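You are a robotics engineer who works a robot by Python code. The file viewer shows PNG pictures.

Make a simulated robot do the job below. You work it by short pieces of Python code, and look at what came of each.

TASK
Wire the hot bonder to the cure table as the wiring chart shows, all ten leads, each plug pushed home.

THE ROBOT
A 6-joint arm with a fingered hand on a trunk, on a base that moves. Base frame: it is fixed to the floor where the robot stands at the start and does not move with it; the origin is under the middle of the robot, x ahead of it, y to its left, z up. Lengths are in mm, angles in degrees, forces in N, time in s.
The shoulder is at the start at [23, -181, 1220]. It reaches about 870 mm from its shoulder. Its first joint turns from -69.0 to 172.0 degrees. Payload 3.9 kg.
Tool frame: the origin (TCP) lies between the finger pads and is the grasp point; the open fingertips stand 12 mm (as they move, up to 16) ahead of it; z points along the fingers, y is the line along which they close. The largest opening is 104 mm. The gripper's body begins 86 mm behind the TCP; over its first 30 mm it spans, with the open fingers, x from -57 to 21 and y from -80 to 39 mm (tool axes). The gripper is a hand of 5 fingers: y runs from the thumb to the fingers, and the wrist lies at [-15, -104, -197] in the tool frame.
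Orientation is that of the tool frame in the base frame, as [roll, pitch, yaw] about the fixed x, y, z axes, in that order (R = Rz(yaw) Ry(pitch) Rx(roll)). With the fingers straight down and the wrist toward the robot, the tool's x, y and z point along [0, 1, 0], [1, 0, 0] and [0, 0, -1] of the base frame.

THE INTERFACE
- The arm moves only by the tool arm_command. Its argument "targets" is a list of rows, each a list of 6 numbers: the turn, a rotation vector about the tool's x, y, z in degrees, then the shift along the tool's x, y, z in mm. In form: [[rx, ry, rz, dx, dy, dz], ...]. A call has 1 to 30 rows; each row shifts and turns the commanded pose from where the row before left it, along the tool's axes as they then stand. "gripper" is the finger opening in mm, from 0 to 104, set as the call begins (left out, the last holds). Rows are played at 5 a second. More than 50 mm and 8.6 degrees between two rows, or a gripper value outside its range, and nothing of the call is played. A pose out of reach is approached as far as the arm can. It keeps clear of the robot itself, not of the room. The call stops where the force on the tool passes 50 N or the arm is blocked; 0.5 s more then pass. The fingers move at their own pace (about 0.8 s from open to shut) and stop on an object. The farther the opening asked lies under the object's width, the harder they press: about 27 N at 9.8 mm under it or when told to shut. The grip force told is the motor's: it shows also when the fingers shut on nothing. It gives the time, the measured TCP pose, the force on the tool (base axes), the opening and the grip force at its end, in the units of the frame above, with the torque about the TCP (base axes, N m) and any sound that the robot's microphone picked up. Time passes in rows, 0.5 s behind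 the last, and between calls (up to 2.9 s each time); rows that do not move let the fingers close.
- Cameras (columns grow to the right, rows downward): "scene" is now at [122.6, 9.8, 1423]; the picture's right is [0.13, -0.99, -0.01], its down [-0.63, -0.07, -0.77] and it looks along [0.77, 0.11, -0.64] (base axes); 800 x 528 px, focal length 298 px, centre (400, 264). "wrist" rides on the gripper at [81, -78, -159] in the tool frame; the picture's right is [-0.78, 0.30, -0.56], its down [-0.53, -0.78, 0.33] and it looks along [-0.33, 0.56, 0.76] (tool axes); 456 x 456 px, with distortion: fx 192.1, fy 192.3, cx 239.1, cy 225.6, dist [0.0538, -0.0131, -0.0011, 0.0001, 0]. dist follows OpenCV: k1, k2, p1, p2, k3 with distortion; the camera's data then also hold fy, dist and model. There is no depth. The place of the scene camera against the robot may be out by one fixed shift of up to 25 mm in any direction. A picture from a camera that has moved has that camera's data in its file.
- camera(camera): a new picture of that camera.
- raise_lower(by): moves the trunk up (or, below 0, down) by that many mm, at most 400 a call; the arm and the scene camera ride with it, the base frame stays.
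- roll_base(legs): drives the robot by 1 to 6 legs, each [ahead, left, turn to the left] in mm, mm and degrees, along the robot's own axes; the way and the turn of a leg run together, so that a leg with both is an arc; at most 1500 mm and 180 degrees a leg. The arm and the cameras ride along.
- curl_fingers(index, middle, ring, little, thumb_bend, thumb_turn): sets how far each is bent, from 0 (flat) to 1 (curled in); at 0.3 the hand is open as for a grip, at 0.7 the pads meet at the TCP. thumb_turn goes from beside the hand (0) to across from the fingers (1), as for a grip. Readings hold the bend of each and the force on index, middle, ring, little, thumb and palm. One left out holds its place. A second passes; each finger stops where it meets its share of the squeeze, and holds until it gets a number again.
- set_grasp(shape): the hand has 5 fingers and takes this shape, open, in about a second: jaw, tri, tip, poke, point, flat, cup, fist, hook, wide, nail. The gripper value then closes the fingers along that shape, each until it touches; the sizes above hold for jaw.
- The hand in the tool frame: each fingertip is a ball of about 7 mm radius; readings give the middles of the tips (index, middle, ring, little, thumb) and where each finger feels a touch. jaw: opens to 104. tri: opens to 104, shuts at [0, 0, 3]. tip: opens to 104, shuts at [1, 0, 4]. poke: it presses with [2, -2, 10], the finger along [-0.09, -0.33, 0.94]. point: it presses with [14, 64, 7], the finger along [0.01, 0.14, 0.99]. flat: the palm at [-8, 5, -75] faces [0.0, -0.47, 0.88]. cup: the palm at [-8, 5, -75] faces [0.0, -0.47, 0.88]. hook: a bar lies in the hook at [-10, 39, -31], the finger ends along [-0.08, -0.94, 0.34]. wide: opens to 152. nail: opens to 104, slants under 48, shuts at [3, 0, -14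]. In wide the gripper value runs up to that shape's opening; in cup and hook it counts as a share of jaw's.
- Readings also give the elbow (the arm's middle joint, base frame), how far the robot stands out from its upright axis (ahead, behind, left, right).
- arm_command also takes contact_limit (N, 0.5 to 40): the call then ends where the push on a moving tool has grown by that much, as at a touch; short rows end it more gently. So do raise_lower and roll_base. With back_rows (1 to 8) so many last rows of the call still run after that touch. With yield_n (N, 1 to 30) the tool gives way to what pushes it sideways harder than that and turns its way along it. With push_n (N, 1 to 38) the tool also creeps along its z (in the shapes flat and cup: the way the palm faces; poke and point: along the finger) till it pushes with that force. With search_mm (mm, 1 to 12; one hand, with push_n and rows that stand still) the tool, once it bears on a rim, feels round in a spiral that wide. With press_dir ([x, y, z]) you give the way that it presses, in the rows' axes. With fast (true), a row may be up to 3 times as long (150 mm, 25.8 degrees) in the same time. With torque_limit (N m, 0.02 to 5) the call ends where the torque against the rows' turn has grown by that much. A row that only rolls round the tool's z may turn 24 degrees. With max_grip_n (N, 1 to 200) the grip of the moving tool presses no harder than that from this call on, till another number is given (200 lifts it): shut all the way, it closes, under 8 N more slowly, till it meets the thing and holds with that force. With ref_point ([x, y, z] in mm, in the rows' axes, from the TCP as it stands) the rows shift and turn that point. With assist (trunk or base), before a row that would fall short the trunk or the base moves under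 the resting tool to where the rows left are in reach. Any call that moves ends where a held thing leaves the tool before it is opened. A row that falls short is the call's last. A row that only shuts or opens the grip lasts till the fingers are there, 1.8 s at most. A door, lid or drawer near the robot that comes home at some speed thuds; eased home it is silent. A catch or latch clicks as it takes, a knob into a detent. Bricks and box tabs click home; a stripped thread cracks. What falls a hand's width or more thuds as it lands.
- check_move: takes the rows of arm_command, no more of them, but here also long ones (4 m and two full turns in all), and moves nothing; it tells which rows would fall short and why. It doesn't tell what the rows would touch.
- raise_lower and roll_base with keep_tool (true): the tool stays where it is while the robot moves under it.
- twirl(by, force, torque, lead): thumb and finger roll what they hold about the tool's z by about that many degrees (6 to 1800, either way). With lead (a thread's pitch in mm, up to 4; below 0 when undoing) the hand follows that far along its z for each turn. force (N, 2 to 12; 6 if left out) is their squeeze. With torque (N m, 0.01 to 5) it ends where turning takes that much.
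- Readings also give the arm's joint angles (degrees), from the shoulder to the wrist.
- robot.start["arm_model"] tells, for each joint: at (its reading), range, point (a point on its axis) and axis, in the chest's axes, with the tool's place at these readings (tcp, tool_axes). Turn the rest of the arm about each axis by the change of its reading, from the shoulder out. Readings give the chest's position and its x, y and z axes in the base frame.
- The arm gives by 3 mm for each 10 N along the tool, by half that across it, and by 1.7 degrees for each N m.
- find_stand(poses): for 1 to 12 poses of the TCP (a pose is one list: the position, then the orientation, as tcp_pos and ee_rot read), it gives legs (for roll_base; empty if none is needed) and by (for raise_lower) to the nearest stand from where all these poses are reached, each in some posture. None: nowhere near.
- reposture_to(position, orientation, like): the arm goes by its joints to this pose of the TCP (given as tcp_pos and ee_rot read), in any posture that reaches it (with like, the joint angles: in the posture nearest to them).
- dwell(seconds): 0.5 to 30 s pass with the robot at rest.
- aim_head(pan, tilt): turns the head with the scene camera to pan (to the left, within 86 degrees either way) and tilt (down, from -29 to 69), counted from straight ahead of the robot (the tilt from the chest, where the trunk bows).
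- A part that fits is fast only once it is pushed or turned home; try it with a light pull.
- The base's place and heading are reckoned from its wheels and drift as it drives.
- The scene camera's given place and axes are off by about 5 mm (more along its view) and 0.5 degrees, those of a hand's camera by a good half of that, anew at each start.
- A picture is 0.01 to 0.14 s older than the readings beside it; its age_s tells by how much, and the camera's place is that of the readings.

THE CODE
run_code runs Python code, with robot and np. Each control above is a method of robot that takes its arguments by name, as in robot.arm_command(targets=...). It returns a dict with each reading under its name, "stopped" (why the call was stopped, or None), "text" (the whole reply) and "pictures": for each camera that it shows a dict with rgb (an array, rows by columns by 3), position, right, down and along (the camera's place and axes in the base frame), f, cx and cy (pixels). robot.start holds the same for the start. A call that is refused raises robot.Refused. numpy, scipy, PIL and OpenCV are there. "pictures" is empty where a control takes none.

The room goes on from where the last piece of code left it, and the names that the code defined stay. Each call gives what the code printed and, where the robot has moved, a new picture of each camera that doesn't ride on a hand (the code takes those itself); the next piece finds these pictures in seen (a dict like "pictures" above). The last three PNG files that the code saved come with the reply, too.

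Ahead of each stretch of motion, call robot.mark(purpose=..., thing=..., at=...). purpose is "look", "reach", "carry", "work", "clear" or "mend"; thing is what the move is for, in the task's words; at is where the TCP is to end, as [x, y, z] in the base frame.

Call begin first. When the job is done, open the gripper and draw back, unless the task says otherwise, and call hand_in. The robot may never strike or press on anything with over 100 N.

Request:
begin()

```text
The code runs in /workdir/runs/start0.
t: 0.0
tcp_pos: [385.9, -223.9, 1064.9]
ee_rot: [-179.9, -0.1, 89.9]
wrist_force: [0.0, -0.4, 0.5]
moment: [0.02, 0.03, 0.01]
width: 103.5
gripper_force: 0.0
shape: jaw
bend: [0.3, 0.3, 0.3, 0.3, 0.3, 0.97]
finger forces: [0.1, 0.0, 0.0, 0.0, 0.0, 0.1]
fingertips: [[5.2, 58.8, 2.6], [-10.5, 58.5, 4.2], [-27.8, 59.0, -0.2], [-43.9, 56.7, -18.7], [0.4, -58.7, 1.7]]
joint angles: [36.1, 46.1, 0.0, 132.6, -127.6, 115.0, -147.6]
elbow: [171.6, -420.6, 1047.1]
trunk travel left (down, up): [-325.0, 132.0]
robot x, y, heading: [0.4, 3.4, -0.1]
stands out: [462.0, 284.0, 284.0, 503.0]
chest position: [-16.8, -4.1, 1220.4]
chest axes: [[0.9988, 0.0002, -0.0482], [0.0, 1.0, 0.0031], [0.0482, -0.0031, 0.9988]]
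head pan, tilt: [7.4, 36.7]
at 0 s; pictures: scene
```

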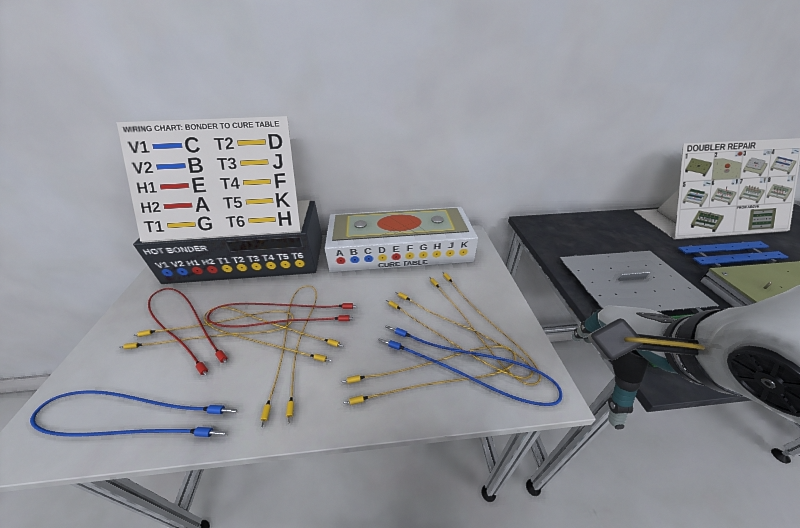

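```python
import cv2, json
from PIL import Image
s=robot.start
for k,v in s.items():
    if k not in('pictures','text'): print(k,':',v)
print(s['text'])
for n,p in s['pictures'].items():
    print(n,{k:(v if k!='rgb' else v.shape) for k,v in p.items()})
def save(img,name,crop=None,z=1):
    if crop is not None:
        x0,y0,x1,y1=crop; img=img[y0:y1,x0:x1]
    if z!=1: img=cv2.resize(img,None,fx=z,fy=z,interpolation=cv2.INTER_CUBIC)
    Image.fromarray(img).save(name)
im=s['pictures']['scene']['rgb']
save(im,'a.png',(100,100,500,300),4)
save(im,'b.png',(0,260,360,460),4)
save(im,'c.png',(300,250,600,440),4)
```

```text
stopped : None
t : 0.0
tcp_pos : [385.9, -223.9, 1064.9]
ee_rot : [-179.9, -0.1, 89.9]
wrist_force : [0.0, -0.4, 0.5]
moment : [0.02, 0.03, 0.01]
width : 103.5
gripper_force : 0.0
shape : jaw
bend : [0.3, 0.3, 0.3, 0.3, 0.3, 0.97]
finger forces : [0.1, 0.0, 0.0, 0.0, 0.0, 0.1]
fingertips : [[5.2, 58.8, 2.6], [-10.5, 58.5, 4.2], [-27.8, 59.0, -0.2], [-43.9, 56.7, -18.7], [0.4, -58.7, 1.7]]
joint angles : [36.1, 46.1, 0.0, 132.6, -127.6, 115.0, -147.6]
elbow : [171.6, -420.6, 1047.1]
trunk travel left (down, up) : [-325.0, 132.0]
robot x, y, heading : [0.4, 3.4, -0.1]
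stands out : [462.0, 284.0, 284.0, 503.0]
chest position : [-16.8, -4.1, 1220.4]
chest axes : [[0.9988, 0.0002, -0.0482], [0.0, 1.0, 0.0031], [0.0482, -0.0031, 0.9988]]
head pan, tilt : [7.4, 36.7]
arm_model : {'at': [36.1, 46.12, 0.0, 132.57, -127.58, 114.99, -147.56], 'range': [[-66.0, 170.0], [-23.0, 147.0], [0.0, 0.0], [2.0, 144.0], [-164.0, 164.0], [-115.0, 115.0], [-172.0, 172.0]], 'point': [[38.9, -107.8, 1.4], [38.9, -177.5, 1.6], [79.5, -249.3, -53.8], [198.3, -416.6, -165.3], [254.5, -385.0, -87.0], [294.6, -232.0, 58.9], [329.8, -232.2, 16.6]], 'axis': [[-0.0001, -1.0, 0.0031], [-0.8075, -0.0017, -0.5898], [0.0, 0.0, 0.0], [-0.4252, -0.6913, 0.5841], [0.3182, 0.49, 0.8116], [-0.4121, 0.8424, -0.347], [0.6394, -0.0039, -0.7689]], 'slides': [False, False, False, False, False, False, False], 'tcp': [408.4, -217.9, -133.2], 'tool_axes': [[0.0004, 1.0, -0.0048], [0.9989, -0.0001, 0.0479], [0.0479, -0.0048, -0.9988]]}
t: 0.0
tcp_pos: [385.9, -223.9, 1064.9]
ee_rot: [-179.9, -0.1, 89.9]
wrist_force: [0.0, -0.4, 0.5]
moment: [0.02, 0.03, 0.01]
width: 103.5
gripper_force: 0.0
shape: jaw
bend: [0.3, 0.3, 0.3, 0.3, 0.3, 0.97]
finger forces: [0.1, 0.0, 0.0, 0.0, 0.0, 0.1]
fingertips: [[5.2, 58.8, 2.6], [-10.5, 58.5, 4.2], [-27.8, 59.0, -0.2], [-43.9, 56.7, -18.7], [0.4, -58.7, 1.7]]
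joint angles: [36.1, 46.1, 0.0, 132.6, -127.6, 115.0, -147.6]
elbow: [171.6, -420.6, 1047.1]
trunk travel left (down, up): [-325.0, 132.0]
robot x, y, heading: [0.4, 3.4, -0.1]
stands out: [462.0, 284.0, 284.0, 503.0]
chest position: [-16.8, -4.1, 1220.4]
chest axes: [[0.9988, 0.0002, -0.0482], [0.0, 1.0, 0.0031], [0.0482, -0.0031, 0.9988]]
head pan, tilt: [7.4, 36.7]
scene {'position': array([ 122.6,    9.8, 1423. ]), 'right': array([ 0.129 , -0.9916, -0.0093]), 'down': array([-0.6307, -0.0748, -0.7724]), 'along': array([ 0.7652,  0.1055, -0.635 ]), 'f': 297.7, 'cx': 400.0, 'cy': 264.0, 'age_s': 0.044, 'rgb': (528, 800, 3)}
wrist {'position': array([ 308.5, -143.8, 1224.6]), 'right': array([ 0.2959, -0.7775,  0.555 ]), 'down': array([-0.7785, -0.533 , -0.3317]), 'along': array([ 0.5537, -0.3339, -0.7629]), 'f': 192.1, 'cx': 239.1, 'cy': 225.6, 'fy': 192.3, 'dist': array([ 0.0538, -0.0131, -0.0011,  0.0001,  0.    ]), 'model': 'radial', 'age_s': 0.054, 'rgb': (456, 456, 3)}
at 0 s; pictures: a.png, b.png, c.png
```

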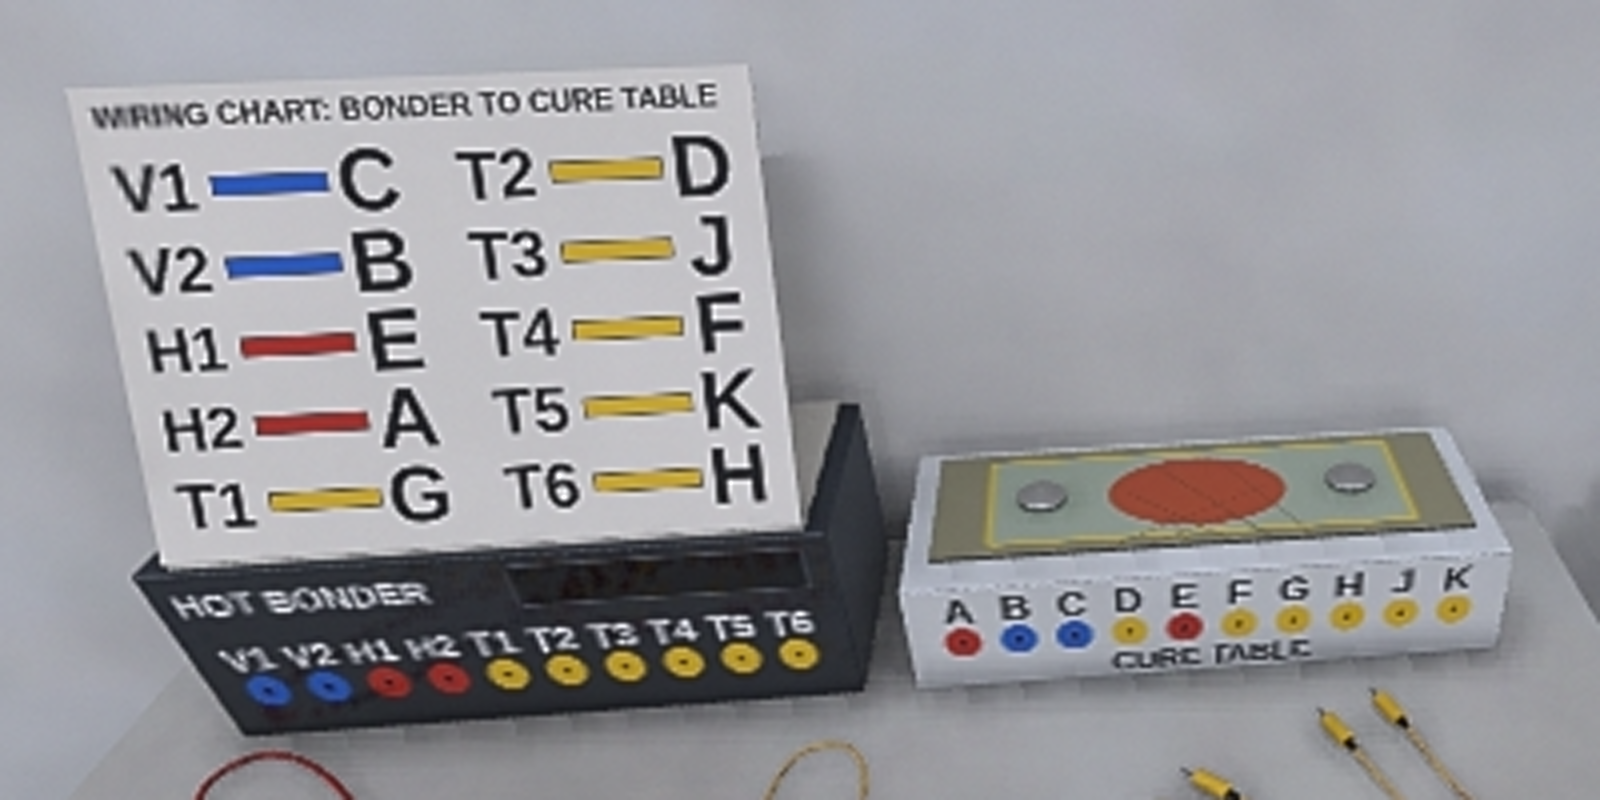

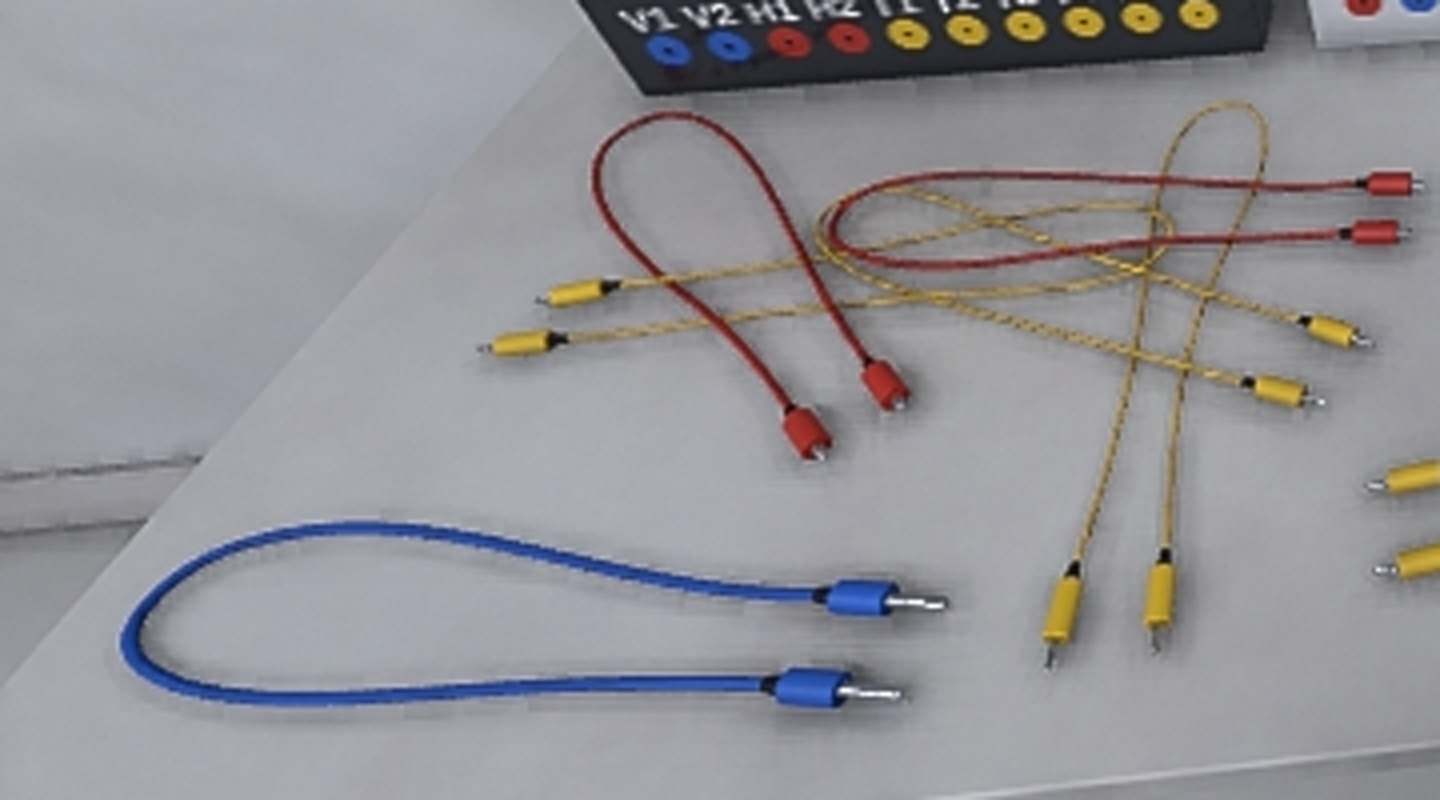

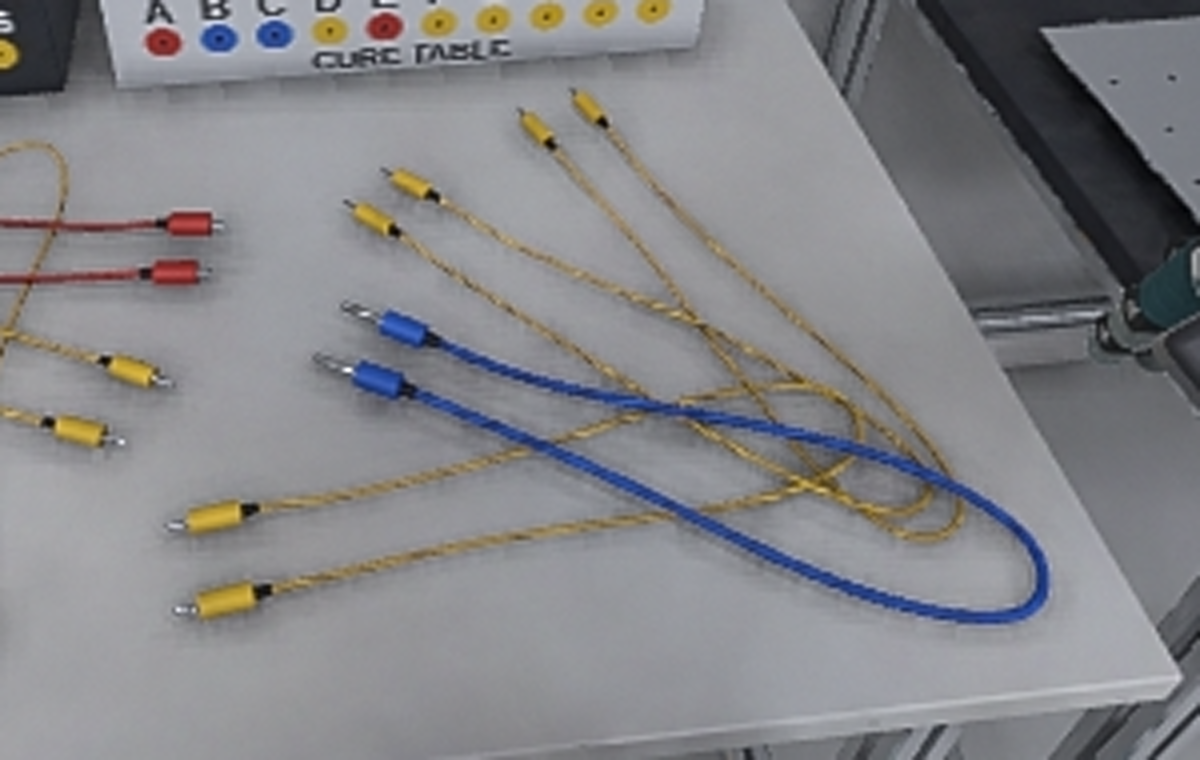

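```python
r=robot.camera(camera='wrist'); w0=r['pictures']['wrist']
save(w0['rgb'],'a.png',None,2.5)
r=robot.camera(camera='scene'); s0=r['pictures']['scene']
print(r['text'])
print([m for m in dir(robot) if not m.startswith('_')])
import time
```

```text
taken
['Refused', 'start']
at 0 s; pictures: a.png
```

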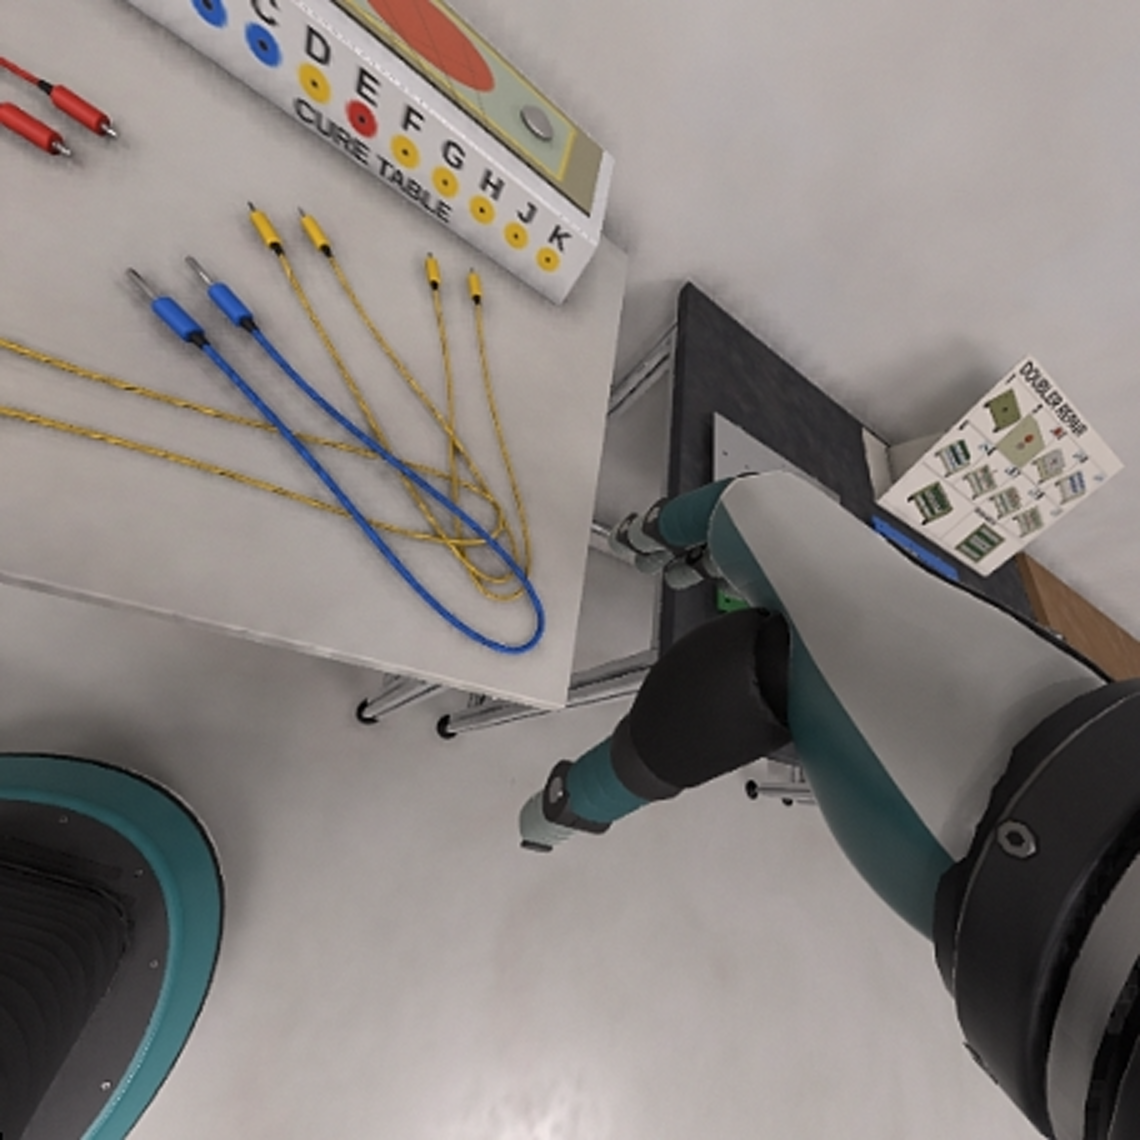

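```python
from scipy.spatial.transform import Rotation as Rot
from scipy import ndimage as ndi
from scipy.optimize import least_squares
np.set_printoptions(precision=2,suppress=True,linewidth=160)
def Rcam(p):
    M=np.array([p['right'],p['down'],p['along']]).T
    U,_,Vt=np.linalg.svd(M); return U@Vt
def Kmat(p): return np.array([[p['f'],0,p['cx']],[0,p.get('fy',p['f']),p['cy']],[0,0,1.]])
def ray(p,uv):
    uv=np.array(uv,float).reshape(-1,1,2)
    d=np.array(p['dist'],float) if 'dist' in p else np.zeros(5)
    n=cv2.undistortPointsIter(uv,Kmat(p),d,None,None,(3,50,1e-9)).reshape(-1,2)
    v=np.c_[n,np.ones(len(n))]@Rcam(p).T
    return (v/np.linalg.norm(v,axis=1)[:,None]).squeeze()
def proj(p,X):
    X=np.array(X,float).reshape(-1,3)
    c=(X-p['position'])@Rcam(p)
    d=np.array(p['dist'],float) if 'dist' in p else np.zeros(5)
    uv,_=cv2.projectPoints(c,np.zeros(3),np.zeros(3),Kmat(p),d)
    return uv.reshape(-1,2).squeeze()
def onz(p,uv,z):
    v=np.atleast_2d(ray(p,uv)); t=(z-p['position'][2])/v[:,2]
    return (p['position']+v*t[:,None]).squeeze()
def tri(obs):
    A=np.zeros((3,3));b=np.zeros(3)
    for p,uv in obs:
        v=ray(p,uv);M=np.eye(3)-np.outer(v,v);A+=M;b+=M@p['position']
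    X=np.linalg.solve(A,b)
    return X,[np.linalg.norm(np.cross(X-p['position'],ray(p,uv))) for p,uv in obs]
def cmask(im,col):
    im=im.astype(float);R,G,B=im[...,0],im[...,1],im[...,2]
    if col=='y': return np.minimum(R,G*1.15)-B
    if col=='r': return R-np.maximum(G,B)*1.2
    if col=='b': return B-np.maximum(R,G*0.9)
def blobs(im,col,th=50,er=1,minA=6):
    m=cmask(im,col)>th
    m=ndi.binary_fill_holes(m) if False else m
    m2=ndi.binary_opening(ndi.binary_closing(m,iterations=1),structure=np.ones((3,3)),iterations=er)
    L,n=ndi.label(m2);out=[]
    for i in range(1,n+1):
        ys,xs=np.nonzero(L==i)
        if len(xs)>=minA: out.append((round(xs.mean(),1),round(ys.mean(),1),len(xs)))
    return out
for c in 'yrb':
    print(c,'scene',blobs(s0['rgb'],c))
    print(c,'wrist',blobs(w0['rgb'],c))
```

```text
y scene [(np.float64(251.0), np.float64(142.0), 125), (np.float64(254.1), np.float64(162.0), 122), (np.float64(256.0), np.float64(181.7), 123), (np.float64(258.8), np.float64(200.9), 114), (np.float64(261.3), np.float64(219.6), 116), (np.float64(181.0), np.float64(224.4), 124), (np.float64(462.7), np.float64(251.8), 46), (np.float64(449.6), np.float64(252.6), 42), (np.float64(436.4), np.float64(253.5), 44), (np.float64(422.7), np.float64(254.5), 43), (np.float64(409.4), np.float64(255.4), 42), (np.float64(382.0), np.float64(257.1), 49), (np.float64(299.1), np.float64(263.0), 56), (np.float64(284.9), np.float64(264.0), 56), (np.float64(270.5), np.float64(265.0), 62), (np.float64(256.0), np.float64(266.0), 55), (np.float64(241.4), np.float64(267.1), 60), (np.float64(226.5), np.float64(268.0), 60), (np.float64(446.5), np.float64(276.0), 30), (np.float64(433.7), np.float64(281.9), 29), (np.float64(402.2), np.float64(295.4), 39), (np.float64(392.9), np.float64(304.1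), 43), (np.float64(283.0), np.float64(327.0), 21), (np.float64(144.0), np.float64(332.7), 63), (np.float64(224.5), np.float64(333.0), 12), (np.float64(235.0), np.float64(334.0), 15), (np.float64(662.8), np.float64(342.1), 282), (np.float64(332.2), np.float64(342.0), 60), (np.float64(129.8), np.float64(345.4), 68), (np.float64(296.0), np.float64(351.0), 9), (np.float64(319.4), np.float64(357.1), 67), (np.float64(502.6), np.float64(370.8), 39), (np.float64(353.4), np.float64(378.7), 85), (np.float64(517.0), np.float64(377.0), 9), (np.float64(356.2), np.float64(399.6), 94), (np.float64(289.5), np.float64(408.5), 103), (np.float64(265.2), np.float64(412.1), 107)]
y wrist [(np.float64(170.0), np.float64(26.0), 19), (np.float64(125.4), np.float64(32.9), 167), (np.float64(226.2), np.float64(61.9), 68), (np.float64(161.5), np.float64(60.4), 130), (np.float64(177.5), np.float64(72.2), 116), (np.float64(192.2), np.float64(83.5), 104), (np.float64(105.3), np.float64(90.5), 100), (np.float64(125.2), np.float64(92.2), 91), (np.float64(206.0), np.float64(93.9), 93), (np.float64(218.6), np.float64(103.4), 81), (np.float64(172.5), np.float64(107.5), 54), (np.float64(114.5), np.float64(107.0), 16), (np.float64(189.4), np.float64(113.3), 47), (np.float64(19.7), np.float64(143.6), 127), (np.float64(47.0), np.float64(153.0), 9), (np.float64(56.5), np.float64(156.0), 12), (np.float64(70.0), np.float64(160.0), 9), (np.float64(81.5), np.float64(163.5), 18), (np.float64(32.5), np.float64(172.2), 209), (np.float64(180.4), np.float64(173.1), 55), (np.float64(71.5), np.float64(183.1), 32), (np.float64(81.0), np.float64(186.0), 9), (np.float64(181.5), np.float64(191.5), 20), (np.float64(104.5), np.float64(193.5), 18), (np.float64(193.5), np.float64(196.5), 14), (np.float64(200.4), np.float64(209.6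), 15), (np.float64(183.6), np.float64(221.0), 114)]
r scene [(np.float64(174.1), np.float64(185.8), 100), (np.float64(177.1), np.float64(205.4), 89), (np.float64(398.8), np.float64(222.5), 460), (np.float64(395.9), np.float64(256.1), 32), (np.float64(340.1), np.float64(260.1), 32), (np.float64(211.8), np.float64(269.1), 49), (np.float64(196.8), np.float64(270.1), 50), (np.float64(347.1), np.float64(305.7), 39), (np.float64(343.1), np.float64(318.0), 52), (np.float64(220.3), np.float64(355.3), 69), (np.float64(200.4), np.float64(367.1), 74)]
r wrist [(np.float64(174.2), np.float64(15.7), 691), (np.float64(30.5), np.float64(42.8), 178), (np.float64(10.7), np.float64(50.2), 204), (np.float64(144.1), np.float64(47.0), 108)]
b scene [(np.float64(167.0), np.float64(145.5), 134), (np.float64(170.2), np.float64(165.9), 124), (np.float64(723.5), np.float64(246.6), 538), (np.float64(739.6), np.float64(257.3), 605), (np.float64(368.1), np.float64(258.1), 55), (np.float64(354.1), np.float64(259.1), 55), (np.float64(181.7), np.float64(271.0), 59), (np.float64(166.6), np.float64(272.1), 57), (np.float64(400.1), np.float64(331.6), 67), (np.float64(394.0), np.float64(344.4), 68), (np.float64(452.0), np.float64(349.0), 9), (np.float64(410.0), np.float64(350.5), 16), (np.float64(456.5), np.float64(350.0), 12), (np.float64(489.0), np.float64(356.0), 9), (np.float64(494.0), np.float64(357.0), 15), (np.float64(428.0), np.float64(358.0), 9), (np.float64(444.0), np.float64(365.0), 23), (np.float64(454.0), np.float64(369.5), 30), (np.float64(85.3), np.float64(392.2), 132), (np.float64(560.0), np.float64(391.5), 12), (np.float64(154.8), np.float64(401.8), 328), (np.float64(506.0), np.float64(394.0), 9), (np.float64(553.0), np.float64(401.9), 78), (np.float64(56.0), np.float64(397.0), 9), (np.float64(514.0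), np.float64(397.0), 9), (np.float64(526.1), np.float64(400.7), 46), (np.float64(537.5), np.float64(403.0), 12), (np.float64(213.7), np.float64(409.1), 128), (np.float64(104.9), np.float64(431.0), 649), (np.float64(201.4), np.float64(431.6), 140)]
b wrist [(np.float64(84.4), np.float64(4.8), 79), (np.float64(104.7), np.float64(17.4), 146), (np.float64(90.9), np.float64(120.8), 127), (np.float64(69.4), np.float64(126.3), 147), (np.float64(353.4), np.float64(211.0), 21), (np.float64(373.0), np.float64(224.0), 27), (np.float64(200.0), np.float64(259.0), 9)]
at 0 s; pictures: none, as the robot has not moved
```

```python
pairs={'C':((368.1,258.1),(104.7,17.4)),'D':((382,257.1),(125.4,32.9)),'E':((395.9,256.1),(144.1,47)),'F':((409.4,255.4),(161.5,60.4)),'G':((422.7,254.5),(177.5,72.2)),'H':((436.4,253.5),(192.2,83.5)),'J':((449.6,252.6),(206,93.9)),'K':((462.7,251.8),(218.6,103.4)),
'y1':((446.5,276),(189.4,113.3)),'y2':((433.7,281.9),(172.5,107.5)),'y3':((402.2,295.4),(125.2,92.2)),'y4':((392.9,304.1),(105.3,90.5)),
'b1':((400.1,331.6),(90.9,120.8)),'b2':((394,344.4),(69.4,126.3)),'r1':((347.1,305.7),(30.5,42.8)),
'tabcorner':((594.5,420),(226.5,281.5))}
for k,(a,b) in pairs.items():
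    X,e=tri([(s0,a),(w0,b)]);print(k,X,np.round(e,1))
save(s0['rgb'],'a.png',(500,330,660,460),6)
save(w0['rgb'],'b.png',(0,0,280,300),5)
```

```text
C [863.68 212.69 834.07] [9.1 9.1]
D [873.04 168.59 834.67] [9. 9.]
E [879.29 123.9  837.47] [8.6 8.6]
F [888.74  80.7  837.05] [8.7 8.7]
G [897.16  37.75 838.35] [9. 9.]
H [903.32  -6.17 840.86] [8.4 8.4]
J [913.21 -49.   840.79] [8.6 8.6]
K [919.64 -91.44 842.75] [8.6 8.6]
y1 [845.64 -42.36 798.94] [8.8 8.8]
y2 [813.67  -3.02 799.76] [9.5 9.5]
y3 [748.96  88.59 794.34] [9.1 9.1]
y4 [710.92 111.23 794.95] [9.4 9.4]
b1 [618.11  79.51 791.83] [8.8 8.8]
b2 [575.06  89.95 793.92] [8.8 8.8]
r1 [686.97 240.45 797.31] [9.5 9.5]
tabcorner [ 510.85 -427.7   639.7 ] [1.9 1.9]
at 0 s; pictures: a.png, b.png
```

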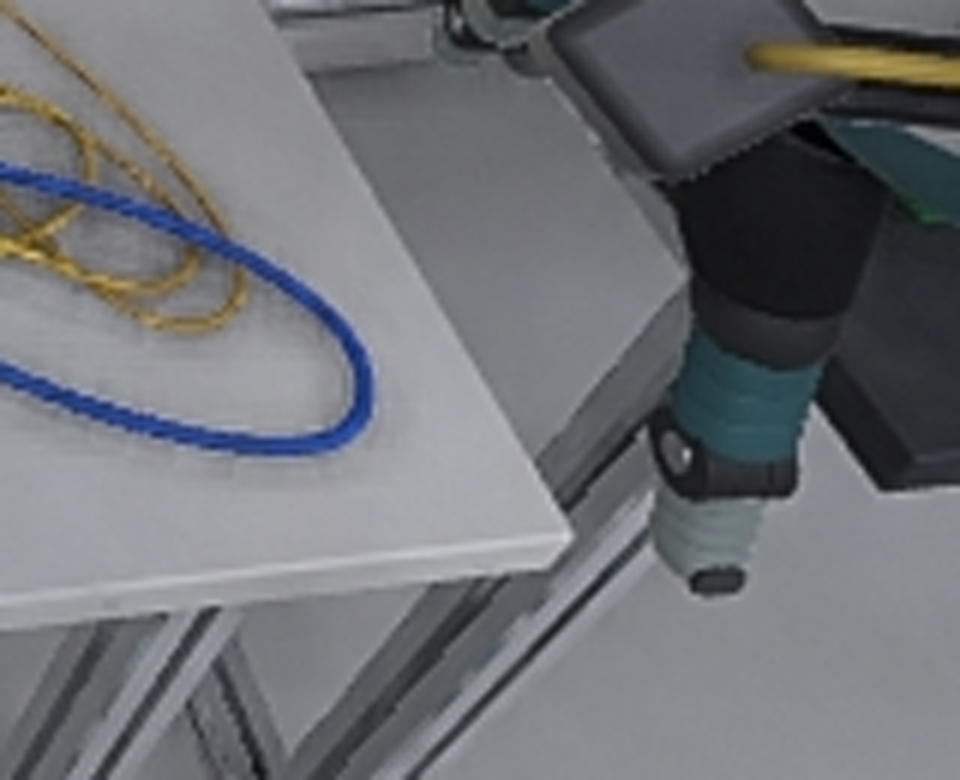

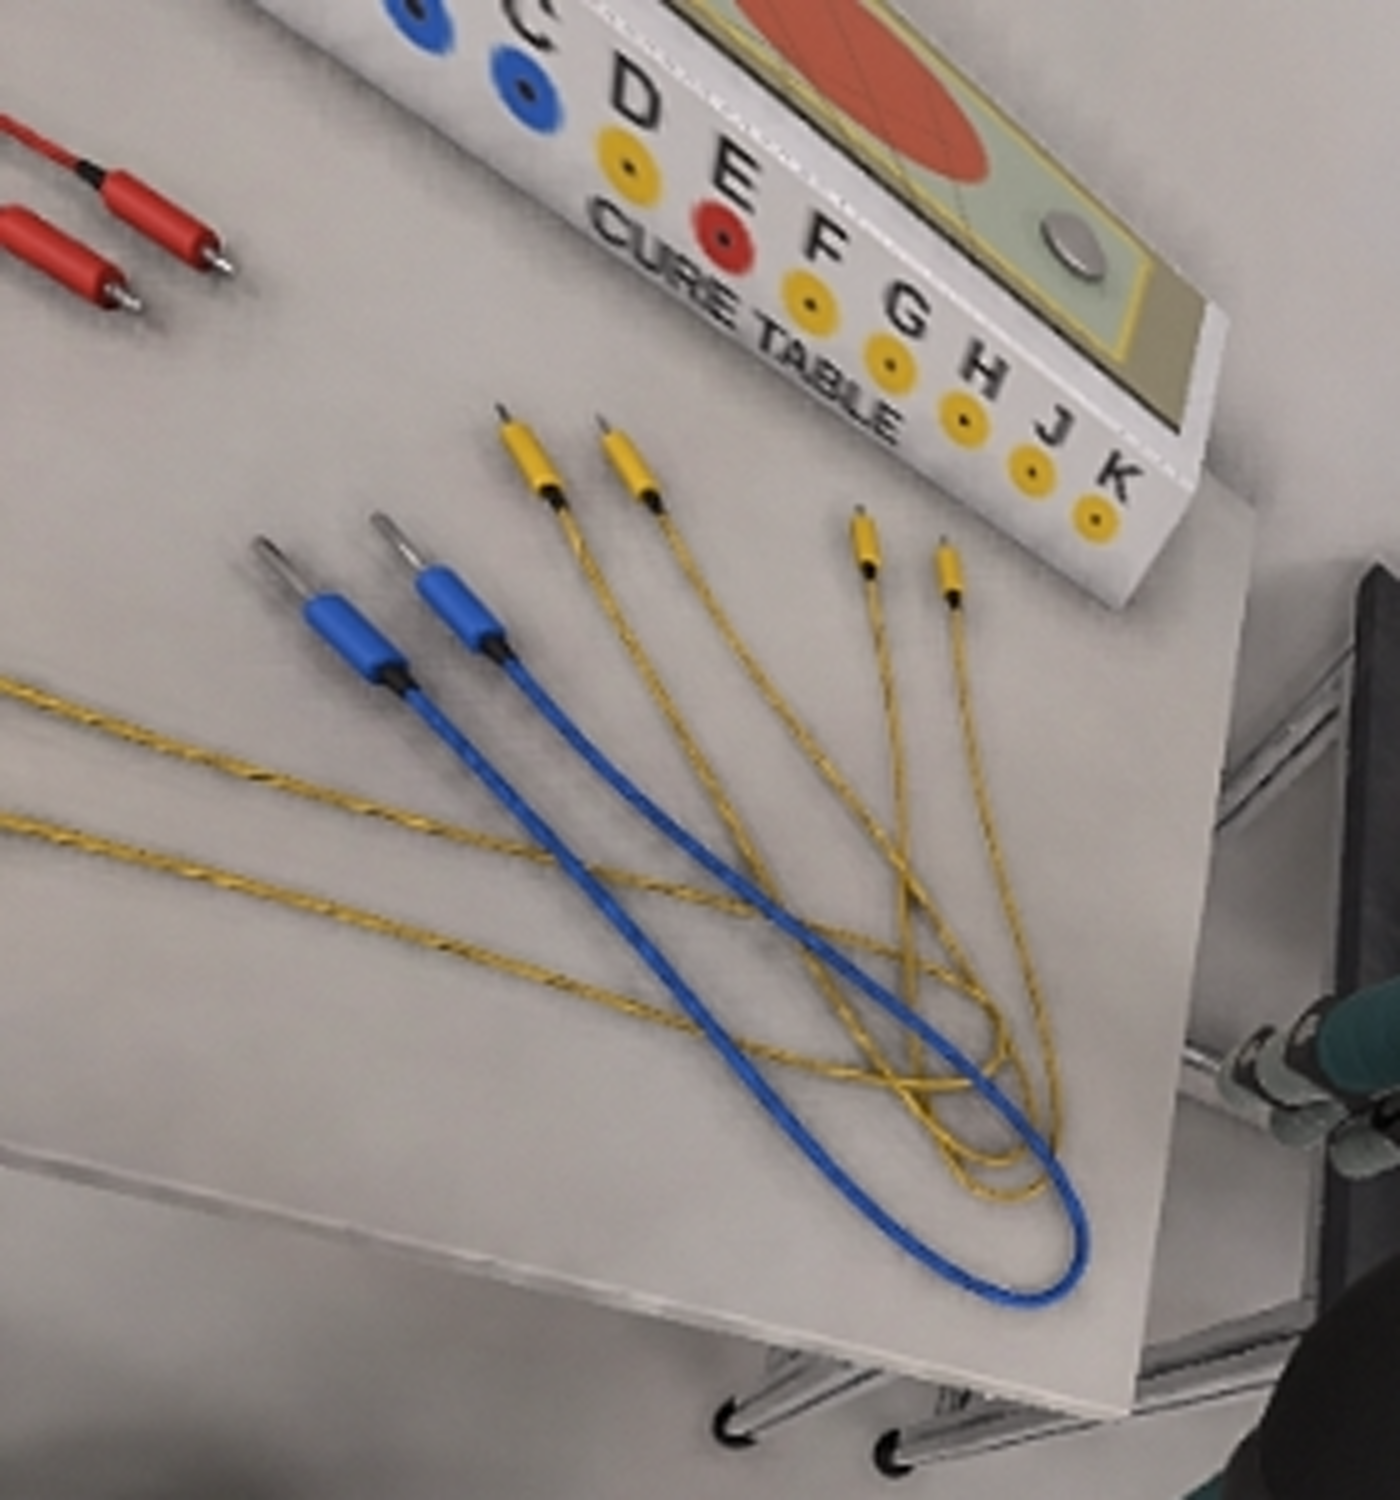

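```python
def Rt(r): return Rot.from_euler('xyz',r['ee_rot'],degrees=True).as_matrix()
def tool2base(r,P): return np.array(r['tcp_pos'])+np.array(P)@Rt(r).T
tips=tool2base(s,s['fingertips'])
print(proj(s0,tips),proj(w0,tips),proj(s0,w0['position']))
def draw(p,name,crop,z,pts=None,lines=None):
    x0,y0,x1,y1=crop
    img=cv2.resize(p['rgb'][y0:y1,x0:x1],None,fx=z,fy=z,interpolation=cv2.INTER_CUBIC).copy()
    f=lambda uv:(int(round((uv[0]-x0+.5)*z)),int(round((uv[1]-y0+.5)*z)))
    if pts is not None:
        for uv in np.atleast_2d(pts): cv2.drawMarker(img,f(uv),(255,0,255),cv2.MARKER_CROSS,12,1)
    if lines is not None:
        for L in lines:
            for a,b in zip(L[:-1],L[1:]): cv2.line(img,f(a),f(b),(0,255,0),1,cv2.LINE_AA)
    if name: Image.fromarray(img).save(name)
    return img
draw(s0,'a.png',(560,290,720,450),6,proj(s0,np.r_[tips,[w0['position']]]))
draw(w0,'b.png',(190,170,350,360),6,proj(w0,tips))
```

```text
[[579.08 325.08]
 [589.69 326.94]
 [602.95 325.95]
 [620.82 320.11]
 [615.58 401.32]] [[246.36 215.15]
 [255.5  223.07]
 [268.53 229.21]
 [289.01 233.04]
 [212.23 324.6 ]] [610.4  320.09]
at 0 s; pictures: a.png, b.png
```

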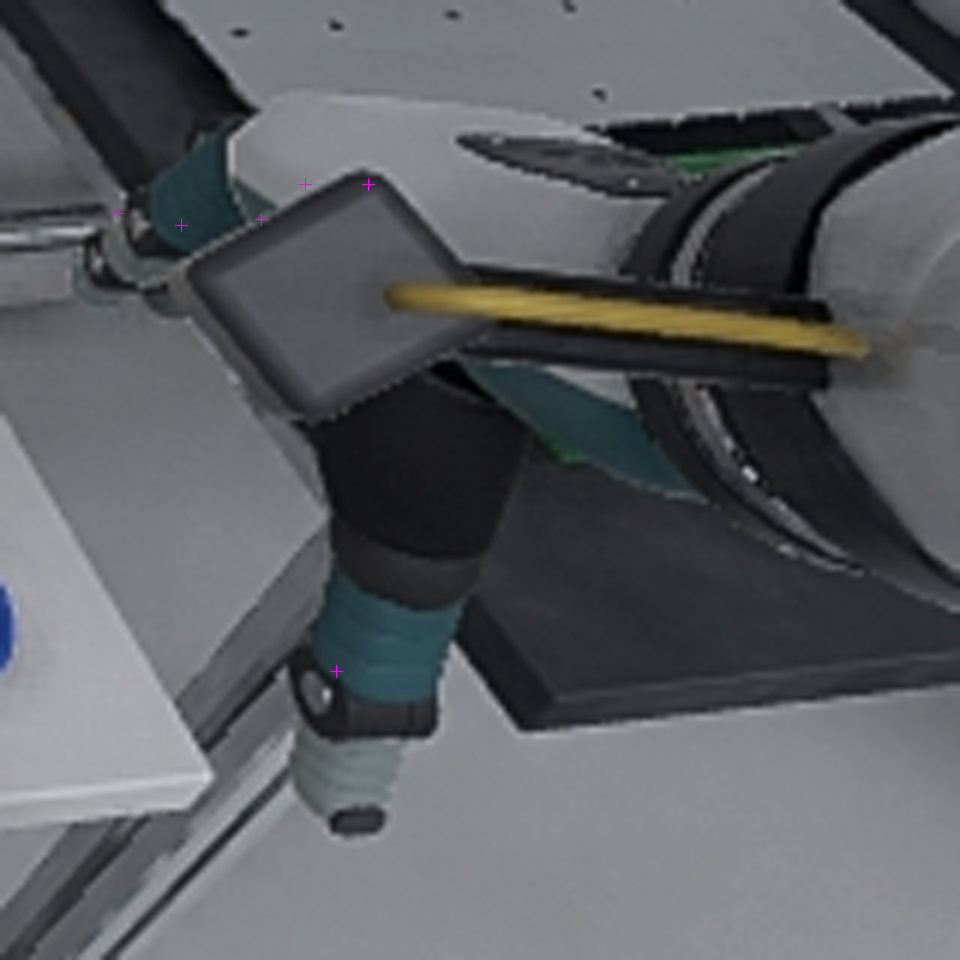

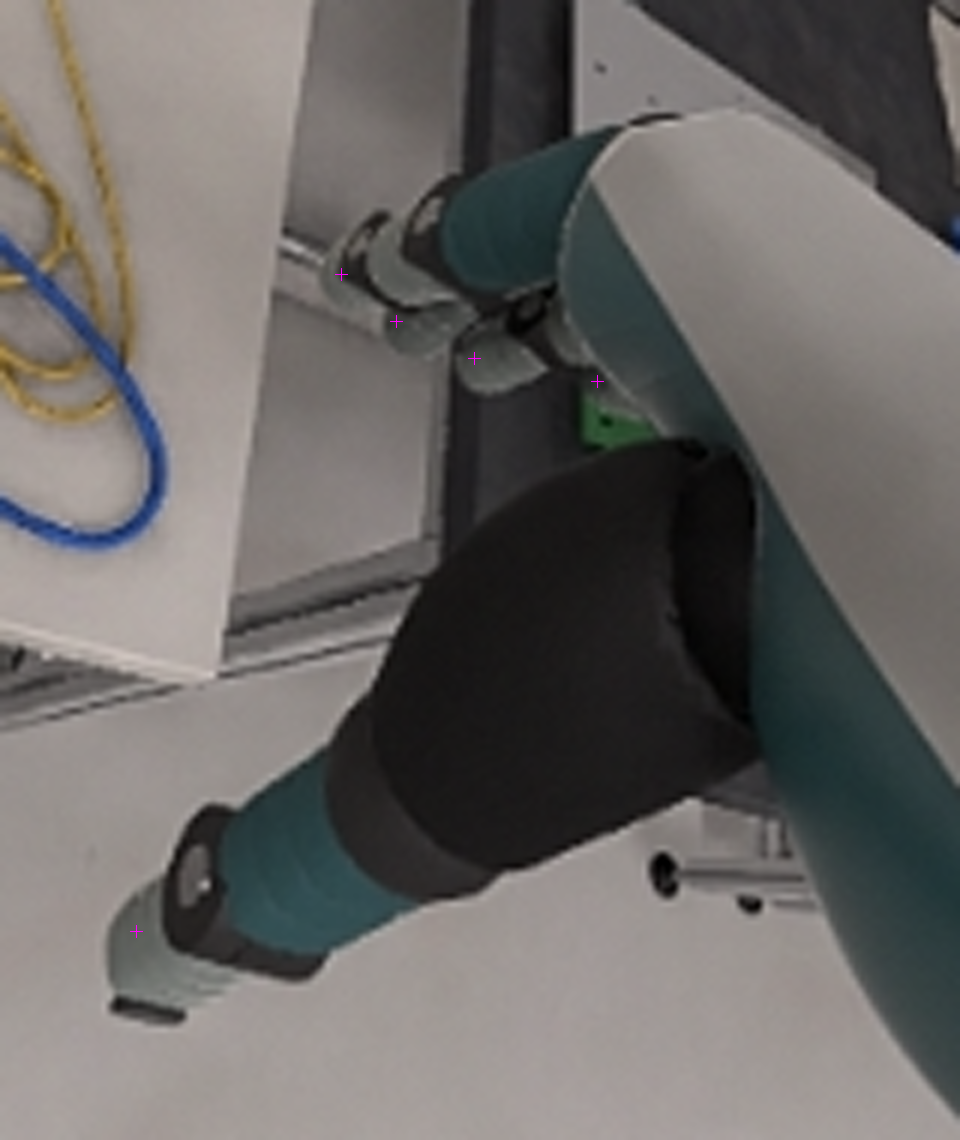

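```python
def adj(p,dp,dr):
    q=dict(p); R=Rcam(p)@Rot.from_rotvec(np.radians(dr)).as_matrix()
    q['position']=np.array(p['position'])+dp; q['right'],q['down'],q['along']=R.T; return q
names=list(pairs)
def res(x,show=False):
    S=adj(s0,x[:3],x[3:6]);W=adj(w0,np.zeros(3),x[6:9]);zt=x[9];zs=x[10];o=[]
    for k,(a,b) in pairs.items():
        if k in 'CDEFGHJK': z=zs
        elif k[0]=='y': z=zt+8
        elif k[0] in 'br': z=zt+11
        else: z=zt
        X=onz(W,b,z); e=proj(S,X)-a; o+=list(e/0.5)
        if show: print(k,X,e)
    o+=list((proj(S,tips[4])-(617,417))/2.5)+list((proj(S,tips[0])-(577,336))/2.5)
    o+=list(x[3:6]/0.4)+list(x[6:9]/0.25)+list(x[:3]/20)
    return o
f=least_squares(res,np.r_[np.zeros(9),785,835]);print(f.x,f.cost);res(f.x,True)
print(np.sqrt(np.diag(np.linalg.inv(f.jac.T@f.jac))))
SC=f.x[:6].copy()
S0=adj(s0,SC[:3],SC[3:6]);zt=f.x[9];zs=f.x[10]
print(proj(S0,tips))
```

```text
[ 13.63   3.49  18.14  -0.25   0.3   -0.27   0.05   0.05   0.01 792.   834.6 ] 9.427236791682876
C [879.55 216.35 834.6 ] [-0.14 -0.29]
D [889.71 171.8  834.6 ] [-0.09 -0.15]
E [899.65 128.03 834.6 ] [-0.37  0.03]
F [908.86  83.27 834.6 ] [-0.08  0.07]
G [919.98  39.59 834.6 ] [ 0.07 -0.07]
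H [929.26  -4.84 834.6 ] [-0.09  0.26]
J [939.38 -49.55 834.6 ] [0.26 0.34]
K [949.16 -93.59 834.6 ] [0.42 0.38]
y1 [859.2  -43.71 800.  ] [0.39 0.47]
y2 [829.08  -3.16 800.  ] [ 0.13 -0.14]
y3 [756.95  87.85 800.  ] [0.11 0.12]
y4 [719.88 111.32 800.  ] [-0.16 -0.19]
b1 [621.42  77.   803.  ] [0.03 0.25]
b2 [580.23  88.8  803.  ] [-0.57  0.11]
r1 [695.34 240.67 803.  ] [-0.1  -0.43]
tabcorner [ 458.36 -355.41  792.  ] [ 0.49 -0.8 ]
[ 6.81  7.06  9.48  0.26  0.29  0.23  0.2   0.19  0.21 16.93 15.58]
[[577.32 339.24]
 [587.82 341.16]
 [600.96 340.36]
 [618.72 335.16]
 [613.06 418.66]]
at 0 s; pictures: none, as the robot has not moved
```

```python
def ortho(p,z,xr=(250,1150),yr=(-450,1050),sc=1.0,name=None,grid=100,interp=cv2.INTER_CUBIC):
    xs=np.arange(xr[1],xr[0],-1/sc);ys=np.arange(yr[1],yr[0],-1/sc)
    Y,X=np.meshgrid(ys,xs);P=np.stack([X,Y,np.full_like(X,z)],-1).reshape(-1,3)
    c=(P-p['position'])@Rcam(p); ok=c[:,2]>1
    n=c[:,:2]/np.maximum(c[:,2:],1)
    if 'dist' in p:
        k1,k2,p1,p2,k3=p['dist'];r2=(n**2).sum(1);ok&=r2<3.5;g=1+k1*r2+k2*r2**2
        n=np.c_[n[:,0]*g+2*p1*n[:,0]*n[:,1]+p2*(r2+2*n[:,0]**2),n[:,1]*g+p1*(r2+2*n[:,1]**2)+2*p2*n[:,0]*n[:,1]]
    u=np.where(ok,n[:,0]*p['f']+p['cx'],-10).reshape(X.shape).astype(np.float32);v=np.where(ok,n[:,1]*p.get('fy',p['f'])+p['cy'],-10).reshape(X.shape).astype(np.float32)
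    img=cv2.remap(p['rgb'],u,v,interp)
    if grid:
        for x in range(int(np.ceil(xr[0]/grid))*grid,int(xr[1])+1,grid):
            for y in range(int(np.ceil(yr[0]/grid))*grid,int(yr[1])+1,grid):
                cv2.drawMarker(img,(int((yr[1]-y)*sc),int((xr[1]-x)*sc)),(255,0,255),cv2.MARKER_CROSS,7,1)
            cv2.putText(img,str(x),(2,int((xr[1]-x)*sc)+4),0,0.45,(255,0,255),1)
        for y in range(int(np.ceil(yr[0]/grid))*grid,int(yr[1])+1,grid): cv2.putText(img,str(y),(int((yr[1]-y)*sc)-14,12),0,0.45,(255,0,255),1)
    if name: Image.fromarray(img).save(name)
    return img
ortho(S0,zt+6,(150,1150),(-450,1100),1.1,'a.png');
bs=[(166.6,272.1),(181.7,271),(196.8,270.1),(211.8,269.1),(226.5,268),(241.4,267.1),(256,266),(270.5,265),(284.9,264),(299.1,263)]
cs=[(340.1,260.1),(354.1,259.1),(368.1,258.1),(382,257.1),(395.9,256.1),(409.4,255.4),(422.7,254.5),(436.4,253.5),(449.6,252.6),(462.7,251.8)]
B=onz(S0,bs,zs);C=onz(S0,cs,zs);print(B,np.linalg.norm(np.diff(B,axis=0),axis=1));print(C,np.linalg.norm(np.diff(C,axis=0),axis=1))
print('bonder bottom',onz(S0,[(161,283),(315.5,272)],zt),'cure bottom',onz(S0,[(329.5,271.5),(474,261.5)],zt))
```

```text
[[731.67 820.59 834.6 ]
 [742.33 777.63 834.6 ]
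 [752.2  733.7  834.6 ]
 [762.53 690.07 834.6 ]
 [773.28 647.33 834.6 ]
 [783.29 603.07 834.6 ]
 [794.17 559.94 834.6 ]
 [804.63 516.53 834.6 ]
 [815.14 473.1  834.6 ]
 [825.65 429.97 834.6 ]] [44.26 45.03 44.84 44.08 45.37 44.48 44.65 44.68 44.39]
[[856.51 303.56 834.6 ]
 [867.26 259.74 834.6 ]
 [878.1  215.57 834.6 ]
 [888.98 171.37 834.6 ]
 [899.95 126.82 834.6 ]
 [909.24  83.06 834.6 ]
 [919.58  39.79 834.6 ]
 [930.7   -5.1  834.6 ]
 [941.15 -48.7  834.6 ]
 [951.08 -92.26 834.6 ]] [45.12 45.48 45.52 45.88 44.74 44.49 46.25 44.83 44.68]
bonder bottom [[723.12 856.73 792.  ]
 [835.92 387.16 792.  ]] cure bottom [[ 844.18  341.9   792.  ]
 [ 957.43 -136.49  792.  ]]
at 0 s; pictures: a.png
```

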